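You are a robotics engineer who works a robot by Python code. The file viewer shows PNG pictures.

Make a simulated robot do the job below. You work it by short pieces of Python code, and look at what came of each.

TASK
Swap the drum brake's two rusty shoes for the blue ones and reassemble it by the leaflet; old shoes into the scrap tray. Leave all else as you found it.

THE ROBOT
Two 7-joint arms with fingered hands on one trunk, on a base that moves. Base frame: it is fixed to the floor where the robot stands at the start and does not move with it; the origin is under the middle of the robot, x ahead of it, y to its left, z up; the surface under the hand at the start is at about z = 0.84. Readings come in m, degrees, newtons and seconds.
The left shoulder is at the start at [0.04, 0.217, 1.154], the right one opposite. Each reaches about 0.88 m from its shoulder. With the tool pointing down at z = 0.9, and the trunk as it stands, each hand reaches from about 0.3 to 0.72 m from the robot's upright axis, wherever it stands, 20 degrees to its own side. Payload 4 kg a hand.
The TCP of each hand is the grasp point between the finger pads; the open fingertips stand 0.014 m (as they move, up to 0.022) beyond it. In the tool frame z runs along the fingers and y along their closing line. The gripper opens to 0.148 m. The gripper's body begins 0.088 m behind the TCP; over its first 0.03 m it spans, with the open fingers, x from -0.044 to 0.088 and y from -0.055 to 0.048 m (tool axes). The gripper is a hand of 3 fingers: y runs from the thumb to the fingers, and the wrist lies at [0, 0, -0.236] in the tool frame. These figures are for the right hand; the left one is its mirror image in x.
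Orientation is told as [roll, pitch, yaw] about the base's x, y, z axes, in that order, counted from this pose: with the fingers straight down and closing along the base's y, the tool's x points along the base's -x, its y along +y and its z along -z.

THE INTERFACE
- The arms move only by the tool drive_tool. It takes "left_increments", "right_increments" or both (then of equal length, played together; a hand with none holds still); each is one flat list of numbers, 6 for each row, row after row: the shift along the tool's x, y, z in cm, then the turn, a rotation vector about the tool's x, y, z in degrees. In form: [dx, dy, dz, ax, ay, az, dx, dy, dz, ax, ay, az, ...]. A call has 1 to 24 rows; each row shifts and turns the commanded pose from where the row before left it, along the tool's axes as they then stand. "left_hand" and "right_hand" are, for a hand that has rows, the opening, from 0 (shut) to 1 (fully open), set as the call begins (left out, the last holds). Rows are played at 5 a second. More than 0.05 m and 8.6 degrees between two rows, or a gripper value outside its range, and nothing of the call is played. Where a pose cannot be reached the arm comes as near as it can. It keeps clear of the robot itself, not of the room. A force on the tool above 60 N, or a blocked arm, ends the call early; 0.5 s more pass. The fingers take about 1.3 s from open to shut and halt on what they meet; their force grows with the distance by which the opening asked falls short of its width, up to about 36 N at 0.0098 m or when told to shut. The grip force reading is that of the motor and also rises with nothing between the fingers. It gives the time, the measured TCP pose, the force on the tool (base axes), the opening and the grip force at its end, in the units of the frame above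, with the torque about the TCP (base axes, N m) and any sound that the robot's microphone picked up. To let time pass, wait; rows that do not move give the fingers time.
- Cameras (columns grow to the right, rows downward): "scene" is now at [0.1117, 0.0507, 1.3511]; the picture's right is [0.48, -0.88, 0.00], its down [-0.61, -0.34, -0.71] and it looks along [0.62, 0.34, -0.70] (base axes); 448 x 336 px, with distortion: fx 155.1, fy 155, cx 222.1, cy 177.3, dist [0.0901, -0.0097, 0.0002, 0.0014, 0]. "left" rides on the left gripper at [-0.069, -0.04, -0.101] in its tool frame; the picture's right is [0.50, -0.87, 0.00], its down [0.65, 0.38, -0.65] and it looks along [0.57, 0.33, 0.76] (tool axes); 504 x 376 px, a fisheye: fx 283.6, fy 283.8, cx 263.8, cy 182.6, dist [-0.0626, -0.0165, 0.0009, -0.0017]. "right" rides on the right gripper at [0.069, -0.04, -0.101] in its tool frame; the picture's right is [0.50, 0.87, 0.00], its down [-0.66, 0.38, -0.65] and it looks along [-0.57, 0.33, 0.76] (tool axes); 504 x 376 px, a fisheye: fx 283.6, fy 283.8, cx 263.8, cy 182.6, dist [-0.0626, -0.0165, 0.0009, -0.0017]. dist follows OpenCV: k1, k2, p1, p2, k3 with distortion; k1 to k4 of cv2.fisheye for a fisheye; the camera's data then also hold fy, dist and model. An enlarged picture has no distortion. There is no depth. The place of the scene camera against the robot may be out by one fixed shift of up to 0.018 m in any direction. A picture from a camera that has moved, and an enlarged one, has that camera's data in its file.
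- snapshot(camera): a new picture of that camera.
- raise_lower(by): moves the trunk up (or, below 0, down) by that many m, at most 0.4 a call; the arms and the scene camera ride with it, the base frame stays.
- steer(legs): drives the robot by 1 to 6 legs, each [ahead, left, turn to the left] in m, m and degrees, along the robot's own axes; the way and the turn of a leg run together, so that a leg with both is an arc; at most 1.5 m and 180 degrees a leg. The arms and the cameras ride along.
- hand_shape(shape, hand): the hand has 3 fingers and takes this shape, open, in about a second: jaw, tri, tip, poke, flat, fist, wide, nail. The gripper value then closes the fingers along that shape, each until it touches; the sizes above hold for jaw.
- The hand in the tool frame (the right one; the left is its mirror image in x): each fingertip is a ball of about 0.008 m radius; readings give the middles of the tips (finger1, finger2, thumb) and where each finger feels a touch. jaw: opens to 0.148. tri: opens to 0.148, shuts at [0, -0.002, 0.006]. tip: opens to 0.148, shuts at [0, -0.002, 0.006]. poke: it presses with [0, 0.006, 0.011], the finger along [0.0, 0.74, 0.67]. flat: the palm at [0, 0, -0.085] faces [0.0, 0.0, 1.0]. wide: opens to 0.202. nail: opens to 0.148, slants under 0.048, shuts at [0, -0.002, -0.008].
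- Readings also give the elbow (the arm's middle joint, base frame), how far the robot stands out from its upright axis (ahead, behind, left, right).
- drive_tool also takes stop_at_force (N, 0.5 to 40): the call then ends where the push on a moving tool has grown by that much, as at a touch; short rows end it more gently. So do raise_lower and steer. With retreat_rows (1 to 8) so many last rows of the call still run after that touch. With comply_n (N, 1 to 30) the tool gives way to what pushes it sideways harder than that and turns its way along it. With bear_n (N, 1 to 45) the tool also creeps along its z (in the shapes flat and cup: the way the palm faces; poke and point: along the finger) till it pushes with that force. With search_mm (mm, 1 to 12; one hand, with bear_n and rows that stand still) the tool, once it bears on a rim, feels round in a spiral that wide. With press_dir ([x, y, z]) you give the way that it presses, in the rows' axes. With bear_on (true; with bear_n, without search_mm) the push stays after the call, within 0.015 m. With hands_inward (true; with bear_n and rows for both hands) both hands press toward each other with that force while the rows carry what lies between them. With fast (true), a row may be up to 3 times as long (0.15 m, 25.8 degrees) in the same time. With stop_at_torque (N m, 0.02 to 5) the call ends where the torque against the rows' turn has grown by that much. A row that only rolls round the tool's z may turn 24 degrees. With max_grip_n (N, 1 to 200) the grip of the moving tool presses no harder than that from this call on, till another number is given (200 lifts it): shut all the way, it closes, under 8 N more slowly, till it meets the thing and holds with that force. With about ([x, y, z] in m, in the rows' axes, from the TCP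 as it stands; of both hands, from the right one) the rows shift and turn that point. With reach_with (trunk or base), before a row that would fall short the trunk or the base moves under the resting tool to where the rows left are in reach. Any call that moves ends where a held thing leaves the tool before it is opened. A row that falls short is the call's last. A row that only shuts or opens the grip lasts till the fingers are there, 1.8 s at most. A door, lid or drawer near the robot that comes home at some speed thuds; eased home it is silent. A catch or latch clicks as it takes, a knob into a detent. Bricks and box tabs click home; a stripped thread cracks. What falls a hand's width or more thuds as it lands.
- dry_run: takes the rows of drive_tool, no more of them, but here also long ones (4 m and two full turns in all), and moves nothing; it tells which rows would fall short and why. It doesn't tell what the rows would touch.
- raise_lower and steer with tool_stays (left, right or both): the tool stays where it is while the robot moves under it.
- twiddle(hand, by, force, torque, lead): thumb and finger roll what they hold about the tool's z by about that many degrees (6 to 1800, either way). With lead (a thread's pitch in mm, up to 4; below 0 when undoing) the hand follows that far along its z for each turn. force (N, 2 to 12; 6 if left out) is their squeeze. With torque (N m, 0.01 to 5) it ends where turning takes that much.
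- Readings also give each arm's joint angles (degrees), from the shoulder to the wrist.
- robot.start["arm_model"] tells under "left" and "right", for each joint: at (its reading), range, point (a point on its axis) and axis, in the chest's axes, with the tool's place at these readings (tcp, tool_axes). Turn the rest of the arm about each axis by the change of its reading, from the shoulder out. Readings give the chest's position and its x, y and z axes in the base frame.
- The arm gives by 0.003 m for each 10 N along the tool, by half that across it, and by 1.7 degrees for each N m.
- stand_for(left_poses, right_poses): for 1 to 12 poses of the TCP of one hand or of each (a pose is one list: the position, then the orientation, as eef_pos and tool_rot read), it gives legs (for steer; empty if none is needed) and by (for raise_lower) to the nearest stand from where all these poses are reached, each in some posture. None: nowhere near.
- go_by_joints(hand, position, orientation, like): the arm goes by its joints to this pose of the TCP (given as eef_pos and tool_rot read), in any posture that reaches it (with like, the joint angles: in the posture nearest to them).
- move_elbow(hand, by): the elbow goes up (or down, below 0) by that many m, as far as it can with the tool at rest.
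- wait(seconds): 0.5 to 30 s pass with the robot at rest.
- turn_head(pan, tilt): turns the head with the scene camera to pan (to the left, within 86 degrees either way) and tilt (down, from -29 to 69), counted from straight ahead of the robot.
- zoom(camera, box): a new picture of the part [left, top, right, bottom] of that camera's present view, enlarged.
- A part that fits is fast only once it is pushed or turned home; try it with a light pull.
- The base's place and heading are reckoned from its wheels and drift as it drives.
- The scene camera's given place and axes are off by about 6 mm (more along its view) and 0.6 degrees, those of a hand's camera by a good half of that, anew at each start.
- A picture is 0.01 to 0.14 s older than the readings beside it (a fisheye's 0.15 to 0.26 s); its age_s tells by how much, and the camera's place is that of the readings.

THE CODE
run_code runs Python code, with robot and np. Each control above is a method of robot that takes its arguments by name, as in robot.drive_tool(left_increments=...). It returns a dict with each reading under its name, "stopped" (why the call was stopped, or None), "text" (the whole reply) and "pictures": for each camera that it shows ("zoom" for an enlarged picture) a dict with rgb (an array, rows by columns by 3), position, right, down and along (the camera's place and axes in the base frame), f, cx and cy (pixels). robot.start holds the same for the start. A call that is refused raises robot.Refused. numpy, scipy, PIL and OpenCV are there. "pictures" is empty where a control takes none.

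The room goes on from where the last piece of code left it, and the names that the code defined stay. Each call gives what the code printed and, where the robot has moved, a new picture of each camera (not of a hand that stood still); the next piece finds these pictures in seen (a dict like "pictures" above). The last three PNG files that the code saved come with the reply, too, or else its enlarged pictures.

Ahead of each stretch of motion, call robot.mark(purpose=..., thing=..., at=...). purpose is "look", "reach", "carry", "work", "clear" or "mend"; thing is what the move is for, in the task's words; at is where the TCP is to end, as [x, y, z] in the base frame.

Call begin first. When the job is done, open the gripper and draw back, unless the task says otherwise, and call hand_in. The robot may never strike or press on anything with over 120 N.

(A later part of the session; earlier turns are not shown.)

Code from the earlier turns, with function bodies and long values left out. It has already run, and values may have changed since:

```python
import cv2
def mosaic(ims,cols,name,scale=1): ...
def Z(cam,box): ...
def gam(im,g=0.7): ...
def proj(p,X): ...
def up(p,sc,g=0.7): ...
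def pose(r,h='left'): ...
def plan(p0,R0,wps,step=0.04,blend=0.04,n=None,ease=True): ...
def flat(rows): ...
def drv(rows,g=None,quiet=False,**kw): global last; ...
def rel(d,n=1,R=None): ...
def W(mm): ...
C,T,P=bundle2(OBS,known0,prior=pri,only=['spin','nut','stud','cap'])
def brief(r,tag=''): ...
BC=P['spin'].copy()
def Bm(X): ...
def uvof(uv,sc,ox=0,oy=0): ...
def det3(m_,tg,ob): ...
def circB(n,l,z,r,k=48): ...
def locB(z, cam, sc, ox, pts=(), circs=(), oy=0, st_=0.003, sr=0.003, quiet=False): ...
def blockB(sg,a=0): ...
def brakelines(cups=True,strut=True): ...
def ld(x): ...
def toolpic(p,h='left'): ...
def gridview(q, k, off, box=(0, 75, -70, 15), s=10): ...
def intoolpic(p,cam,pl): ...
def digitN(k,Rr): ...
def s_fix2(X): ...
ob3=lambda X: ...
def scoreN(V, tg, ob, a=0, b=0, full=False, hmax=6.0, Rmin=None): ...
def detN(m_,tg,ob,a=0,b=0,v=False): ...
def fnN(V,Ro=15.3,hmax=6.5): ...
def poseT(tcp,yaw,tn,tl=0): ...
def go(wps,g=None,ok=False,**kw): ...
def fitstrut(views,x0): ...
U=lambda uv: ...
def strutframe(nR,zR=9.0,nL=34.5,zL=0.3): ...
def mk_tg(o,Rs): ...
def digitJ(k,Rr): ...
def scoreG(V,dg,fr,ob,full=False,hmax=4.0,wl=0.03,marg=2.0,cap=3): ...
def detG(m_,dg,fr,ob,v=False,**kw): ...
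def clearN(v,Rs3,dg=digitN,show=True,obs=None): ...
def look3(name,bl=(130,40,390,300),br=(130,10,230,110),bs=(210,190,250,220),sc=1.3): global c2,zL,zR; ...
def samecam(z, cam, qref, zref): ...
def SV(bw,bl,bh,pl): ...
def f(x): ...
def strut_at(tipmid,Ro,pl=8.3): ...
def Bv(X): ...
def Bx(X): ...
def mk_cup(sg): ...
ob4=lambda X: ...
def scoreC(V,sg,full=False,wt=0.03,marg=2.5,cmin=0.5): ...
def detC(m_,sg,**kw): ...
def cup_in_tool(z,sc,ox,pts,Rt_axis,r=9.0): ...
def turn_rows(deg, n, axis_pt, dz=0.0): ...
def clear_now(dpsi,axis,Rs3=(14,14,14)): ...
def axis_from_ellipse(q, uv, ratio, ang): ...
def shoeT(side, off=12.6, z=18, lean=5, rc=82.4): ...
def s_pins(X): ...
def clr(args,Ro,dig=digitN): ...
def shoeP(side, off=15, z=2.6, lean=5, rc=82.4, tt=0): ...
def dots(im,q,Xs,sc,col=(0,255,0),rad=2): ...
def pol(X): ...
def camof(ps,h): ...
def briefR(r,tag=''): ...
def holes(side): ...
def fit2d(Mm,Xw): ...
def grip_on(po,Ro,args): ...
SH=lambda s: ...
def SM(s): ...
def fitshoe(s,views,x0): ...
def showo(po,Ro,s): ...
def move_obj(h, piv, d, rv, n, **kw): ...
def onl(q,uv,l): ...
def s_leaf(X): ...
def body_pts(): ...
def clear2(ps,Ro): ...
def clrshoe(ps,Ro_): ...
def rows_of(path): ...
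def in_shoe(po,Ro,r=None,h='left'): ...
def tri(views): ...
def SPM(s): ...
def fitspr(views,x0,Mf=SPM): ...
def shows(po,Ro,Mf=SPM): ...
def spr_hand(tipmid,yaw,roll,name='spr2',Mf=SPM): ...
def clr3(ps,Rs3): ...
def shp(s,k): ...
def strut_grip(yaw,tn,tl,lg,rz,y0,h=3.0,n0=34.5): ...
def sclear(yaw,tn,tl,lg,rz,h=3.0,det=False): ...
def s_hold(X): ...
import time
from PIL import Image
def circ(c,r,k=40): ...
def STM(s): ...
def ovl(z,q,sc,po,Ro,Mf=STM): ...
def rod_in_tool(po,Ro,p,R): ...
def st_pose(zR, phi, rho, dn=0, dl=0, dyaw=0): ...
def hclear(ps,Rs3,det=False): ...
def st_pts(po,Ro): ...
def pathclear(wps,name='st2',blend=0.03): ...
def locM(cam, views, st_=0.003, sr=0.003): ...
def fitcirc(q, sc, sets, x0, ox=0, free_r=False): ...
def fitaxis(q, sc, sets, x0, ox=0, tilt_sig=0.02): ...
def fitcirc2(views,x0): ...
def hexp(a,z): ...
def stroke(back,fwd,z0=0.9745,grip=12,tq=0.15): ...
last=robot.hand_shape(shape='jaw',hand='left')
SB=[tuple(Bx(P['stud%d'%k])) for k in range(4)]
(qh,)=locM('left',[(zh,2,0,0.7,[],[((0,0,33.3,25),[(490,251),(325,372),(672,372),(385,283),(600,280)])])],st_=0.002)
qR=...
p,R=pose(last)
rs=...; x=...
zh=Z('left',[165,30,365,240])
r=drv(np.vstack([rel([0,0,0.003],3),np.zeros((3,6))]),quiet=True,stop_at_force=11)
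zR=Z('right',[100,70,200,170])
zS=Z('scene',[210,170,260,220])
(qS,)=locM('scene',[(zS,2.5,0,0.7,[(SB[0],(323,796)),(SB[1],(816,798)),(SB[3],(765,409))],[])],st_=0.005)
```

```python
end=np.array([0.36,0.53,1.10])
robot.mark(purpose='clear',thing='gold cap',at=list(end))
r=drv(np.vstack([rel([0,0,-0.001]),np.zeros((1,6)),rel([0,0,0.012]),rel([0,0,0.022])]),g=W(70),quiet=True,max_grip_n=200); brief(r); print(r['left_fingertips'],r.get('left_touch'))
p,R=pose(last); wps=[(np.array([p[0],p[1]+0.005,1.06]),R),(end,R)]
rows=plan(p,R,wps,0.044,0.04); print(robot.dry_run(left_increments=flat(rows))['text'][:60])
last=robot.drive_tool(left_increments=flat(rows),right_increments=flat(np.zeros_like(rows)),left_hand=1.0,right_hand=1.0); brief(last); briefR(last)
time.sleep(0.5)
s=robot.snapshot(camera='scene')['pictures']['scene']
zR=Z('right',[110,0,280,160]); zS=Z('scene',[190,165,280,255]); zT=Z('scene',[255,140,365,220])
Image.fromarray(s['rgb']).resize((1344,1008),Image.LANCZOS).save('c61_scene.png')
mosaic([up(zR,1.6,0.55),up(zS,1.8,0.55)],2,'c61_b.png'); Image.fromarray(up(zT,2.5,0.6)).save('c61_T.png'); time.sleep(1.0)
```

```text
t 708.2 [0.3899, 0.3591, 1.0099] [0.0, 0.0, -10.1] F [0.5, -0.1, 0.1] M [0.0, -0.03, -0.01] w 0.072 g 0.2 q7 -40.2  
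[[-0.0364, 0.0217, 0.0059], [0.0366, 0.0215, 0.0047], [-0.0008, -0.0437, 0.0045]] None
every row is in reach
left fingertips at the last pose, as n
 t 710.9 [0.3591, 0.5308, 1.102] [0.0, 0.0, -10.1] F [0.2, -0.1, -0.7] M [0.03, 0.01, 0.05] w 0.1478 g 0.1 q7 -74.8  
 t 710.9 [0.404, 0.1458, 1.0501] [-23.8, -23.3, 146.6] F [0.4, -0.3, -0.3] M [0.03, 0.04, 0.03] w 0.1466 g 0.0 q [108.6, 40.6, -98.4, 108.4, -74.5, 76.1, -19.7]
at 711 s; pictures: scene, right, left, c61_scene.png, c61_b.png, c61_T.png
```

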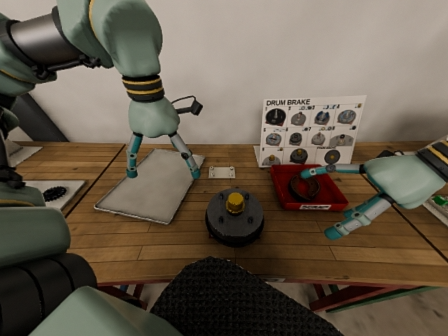

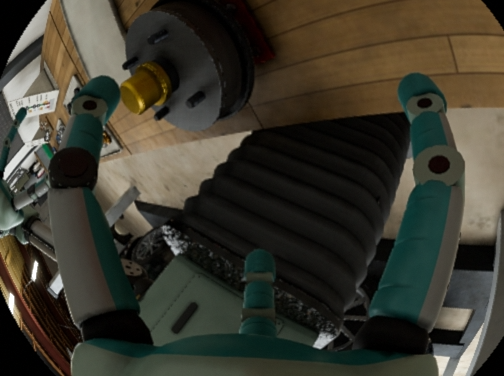

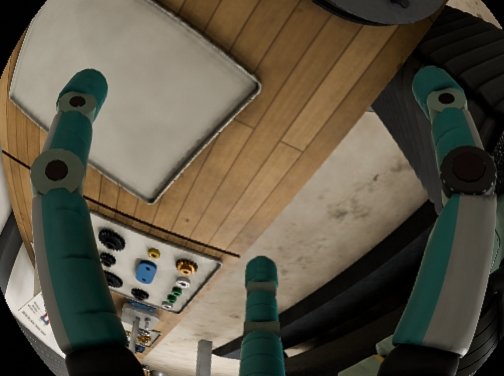

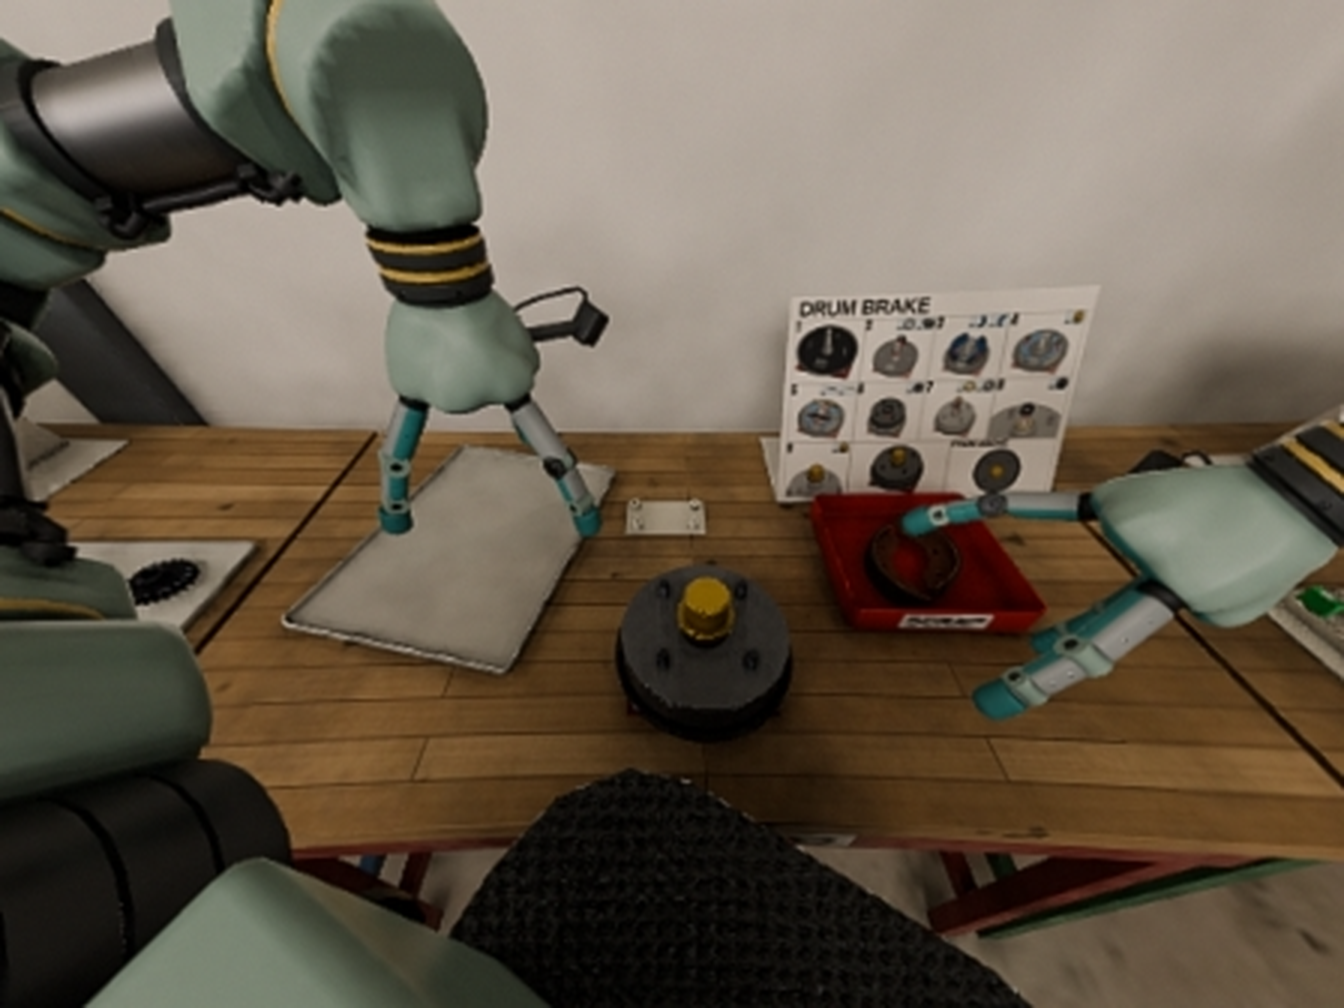

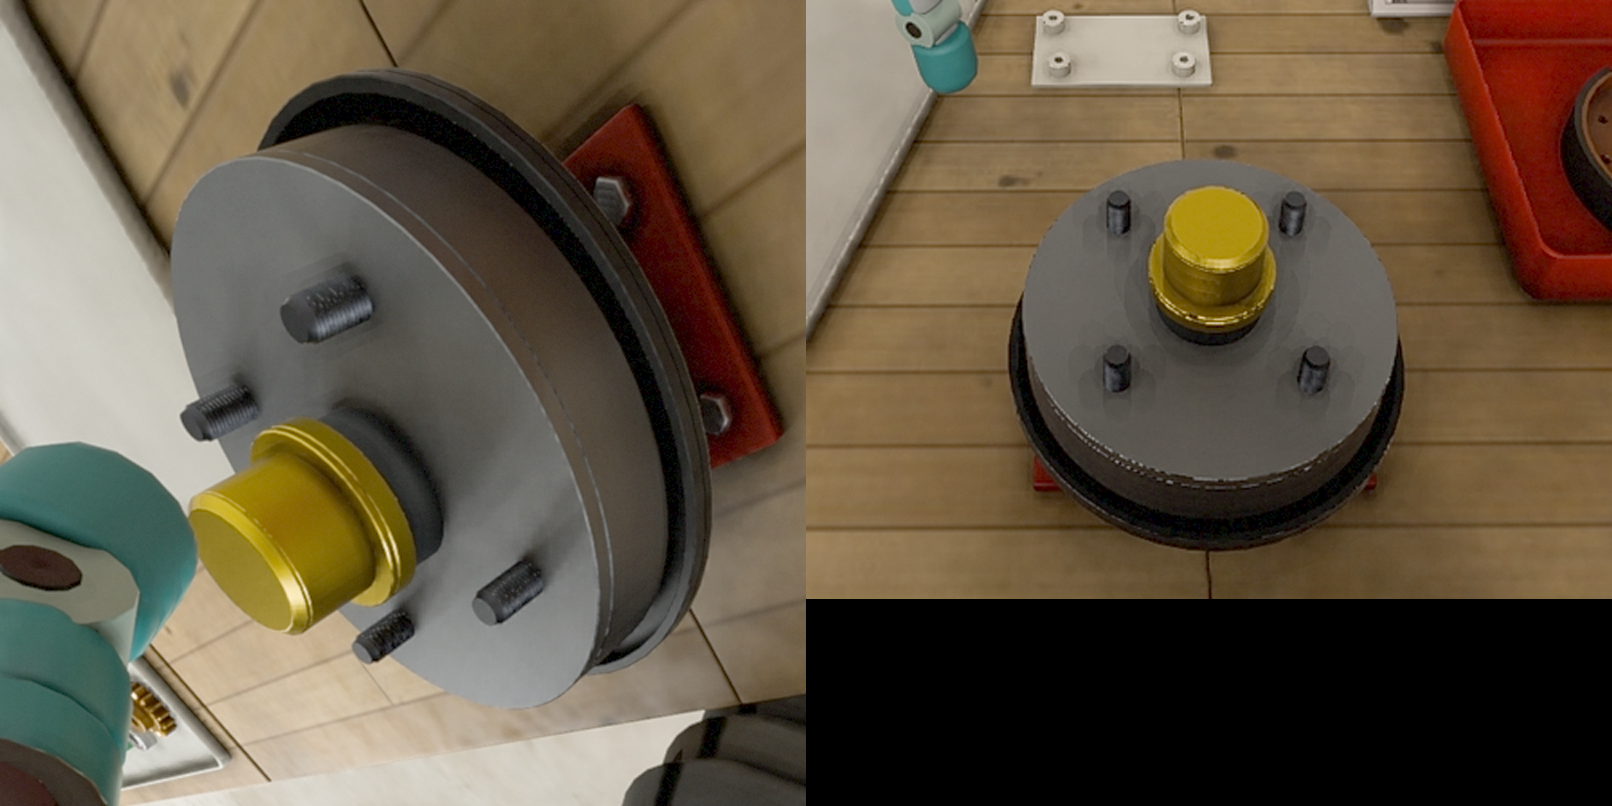

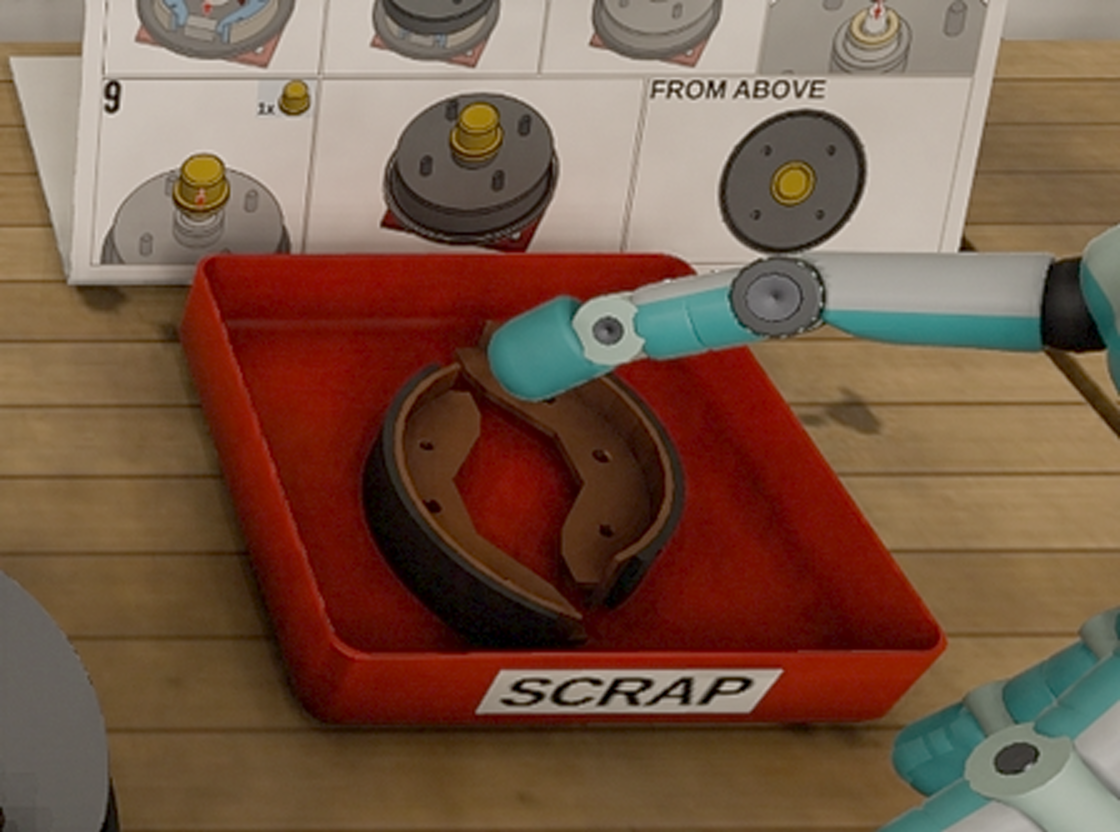

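```python
(qS,)=locM('scene',[(zS,1.8,806,0.7,[(SB[0],(1117,354)),(SB[1],(1316,355)),(SB[2],(1118,198)),(SB[3],(1294,199))],[])],st_=0.005)
(qR,)=locM('right',[(zR,1.6,0,0.7,[(SB[3],(293,323)),(SB[2],(193,424)),(SB[0],(364,651)),(SB[1],(486,610))],[])],st_=0.004)
X,e=tri([(qS,uvof((1216,223),1.8,806)),(qR,uvof((241,569),1.6))]); print('cap top',X.round(4),e,'at the start',P['cap'].round(4))
# the start picture, laid onto the bench plane, beside the present one
def top(pc,z=0.845):
    xs=np.linspace(1.0,0.15,680); ys=np.linspace(1.05,-0.15,960); G=np.stack(np.meshgrid(xs,ys,indexing='ij'),-1).reshape(-1,2)
    uv=proj(pc,np.c_[G,np.full(len(G),z)]).reshape(680,960,2).astype(np.float32); return cv2.remap(gam(pc['rgb'],0.7),uv[...,0],uv[...,1],cv2.INTER_CUBIC)
mosaic([top(robot.start['pictures']['scene']),top(s)],2,'c62.png'); time.sleep(0.8)
```

```text
shift [-0.2 -0.3  0.4] rot [ 0.   -0.01 -0.03] res [ 0.1  0.4  0.3 -0.3 -0.1  0.2 -0.3 -0.3]
   shift [ 2.9 -0.8 -0.9] rot [-0.04  0.   -0.04] res [ 0.4 -0.7 -0.   1.  -0.1  0.7 -0.4 -0.8]
cap top [0.3914 0.3568 0.9915] [0.34, 0.34] at the start [0.3906 0.3563 0.9922]
at 711 s; pictures: c62.png
```

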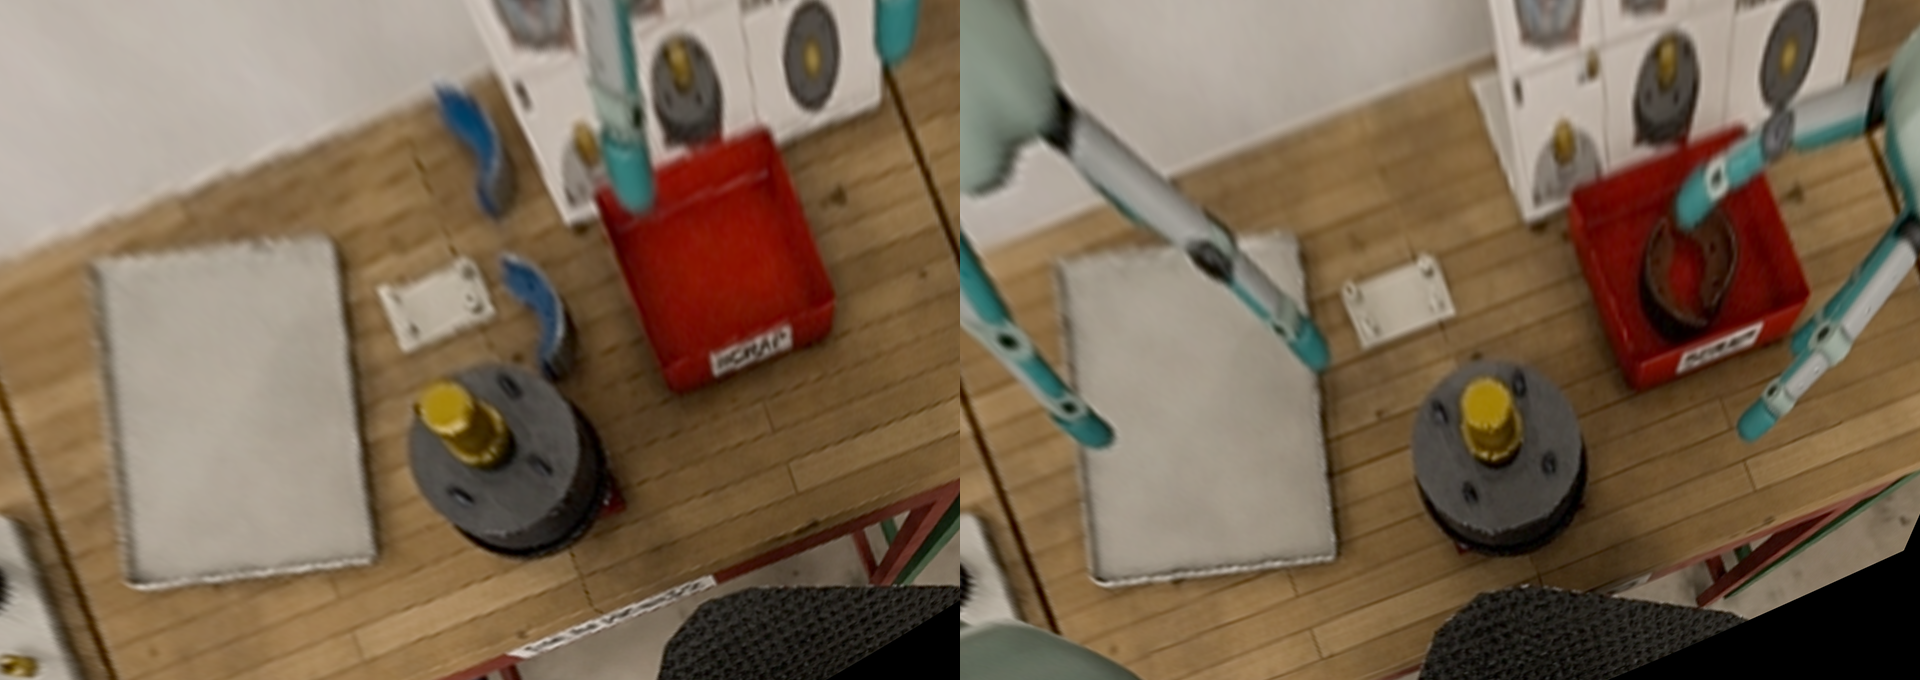

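Request:
hand_in()

```text
Handed in.
```

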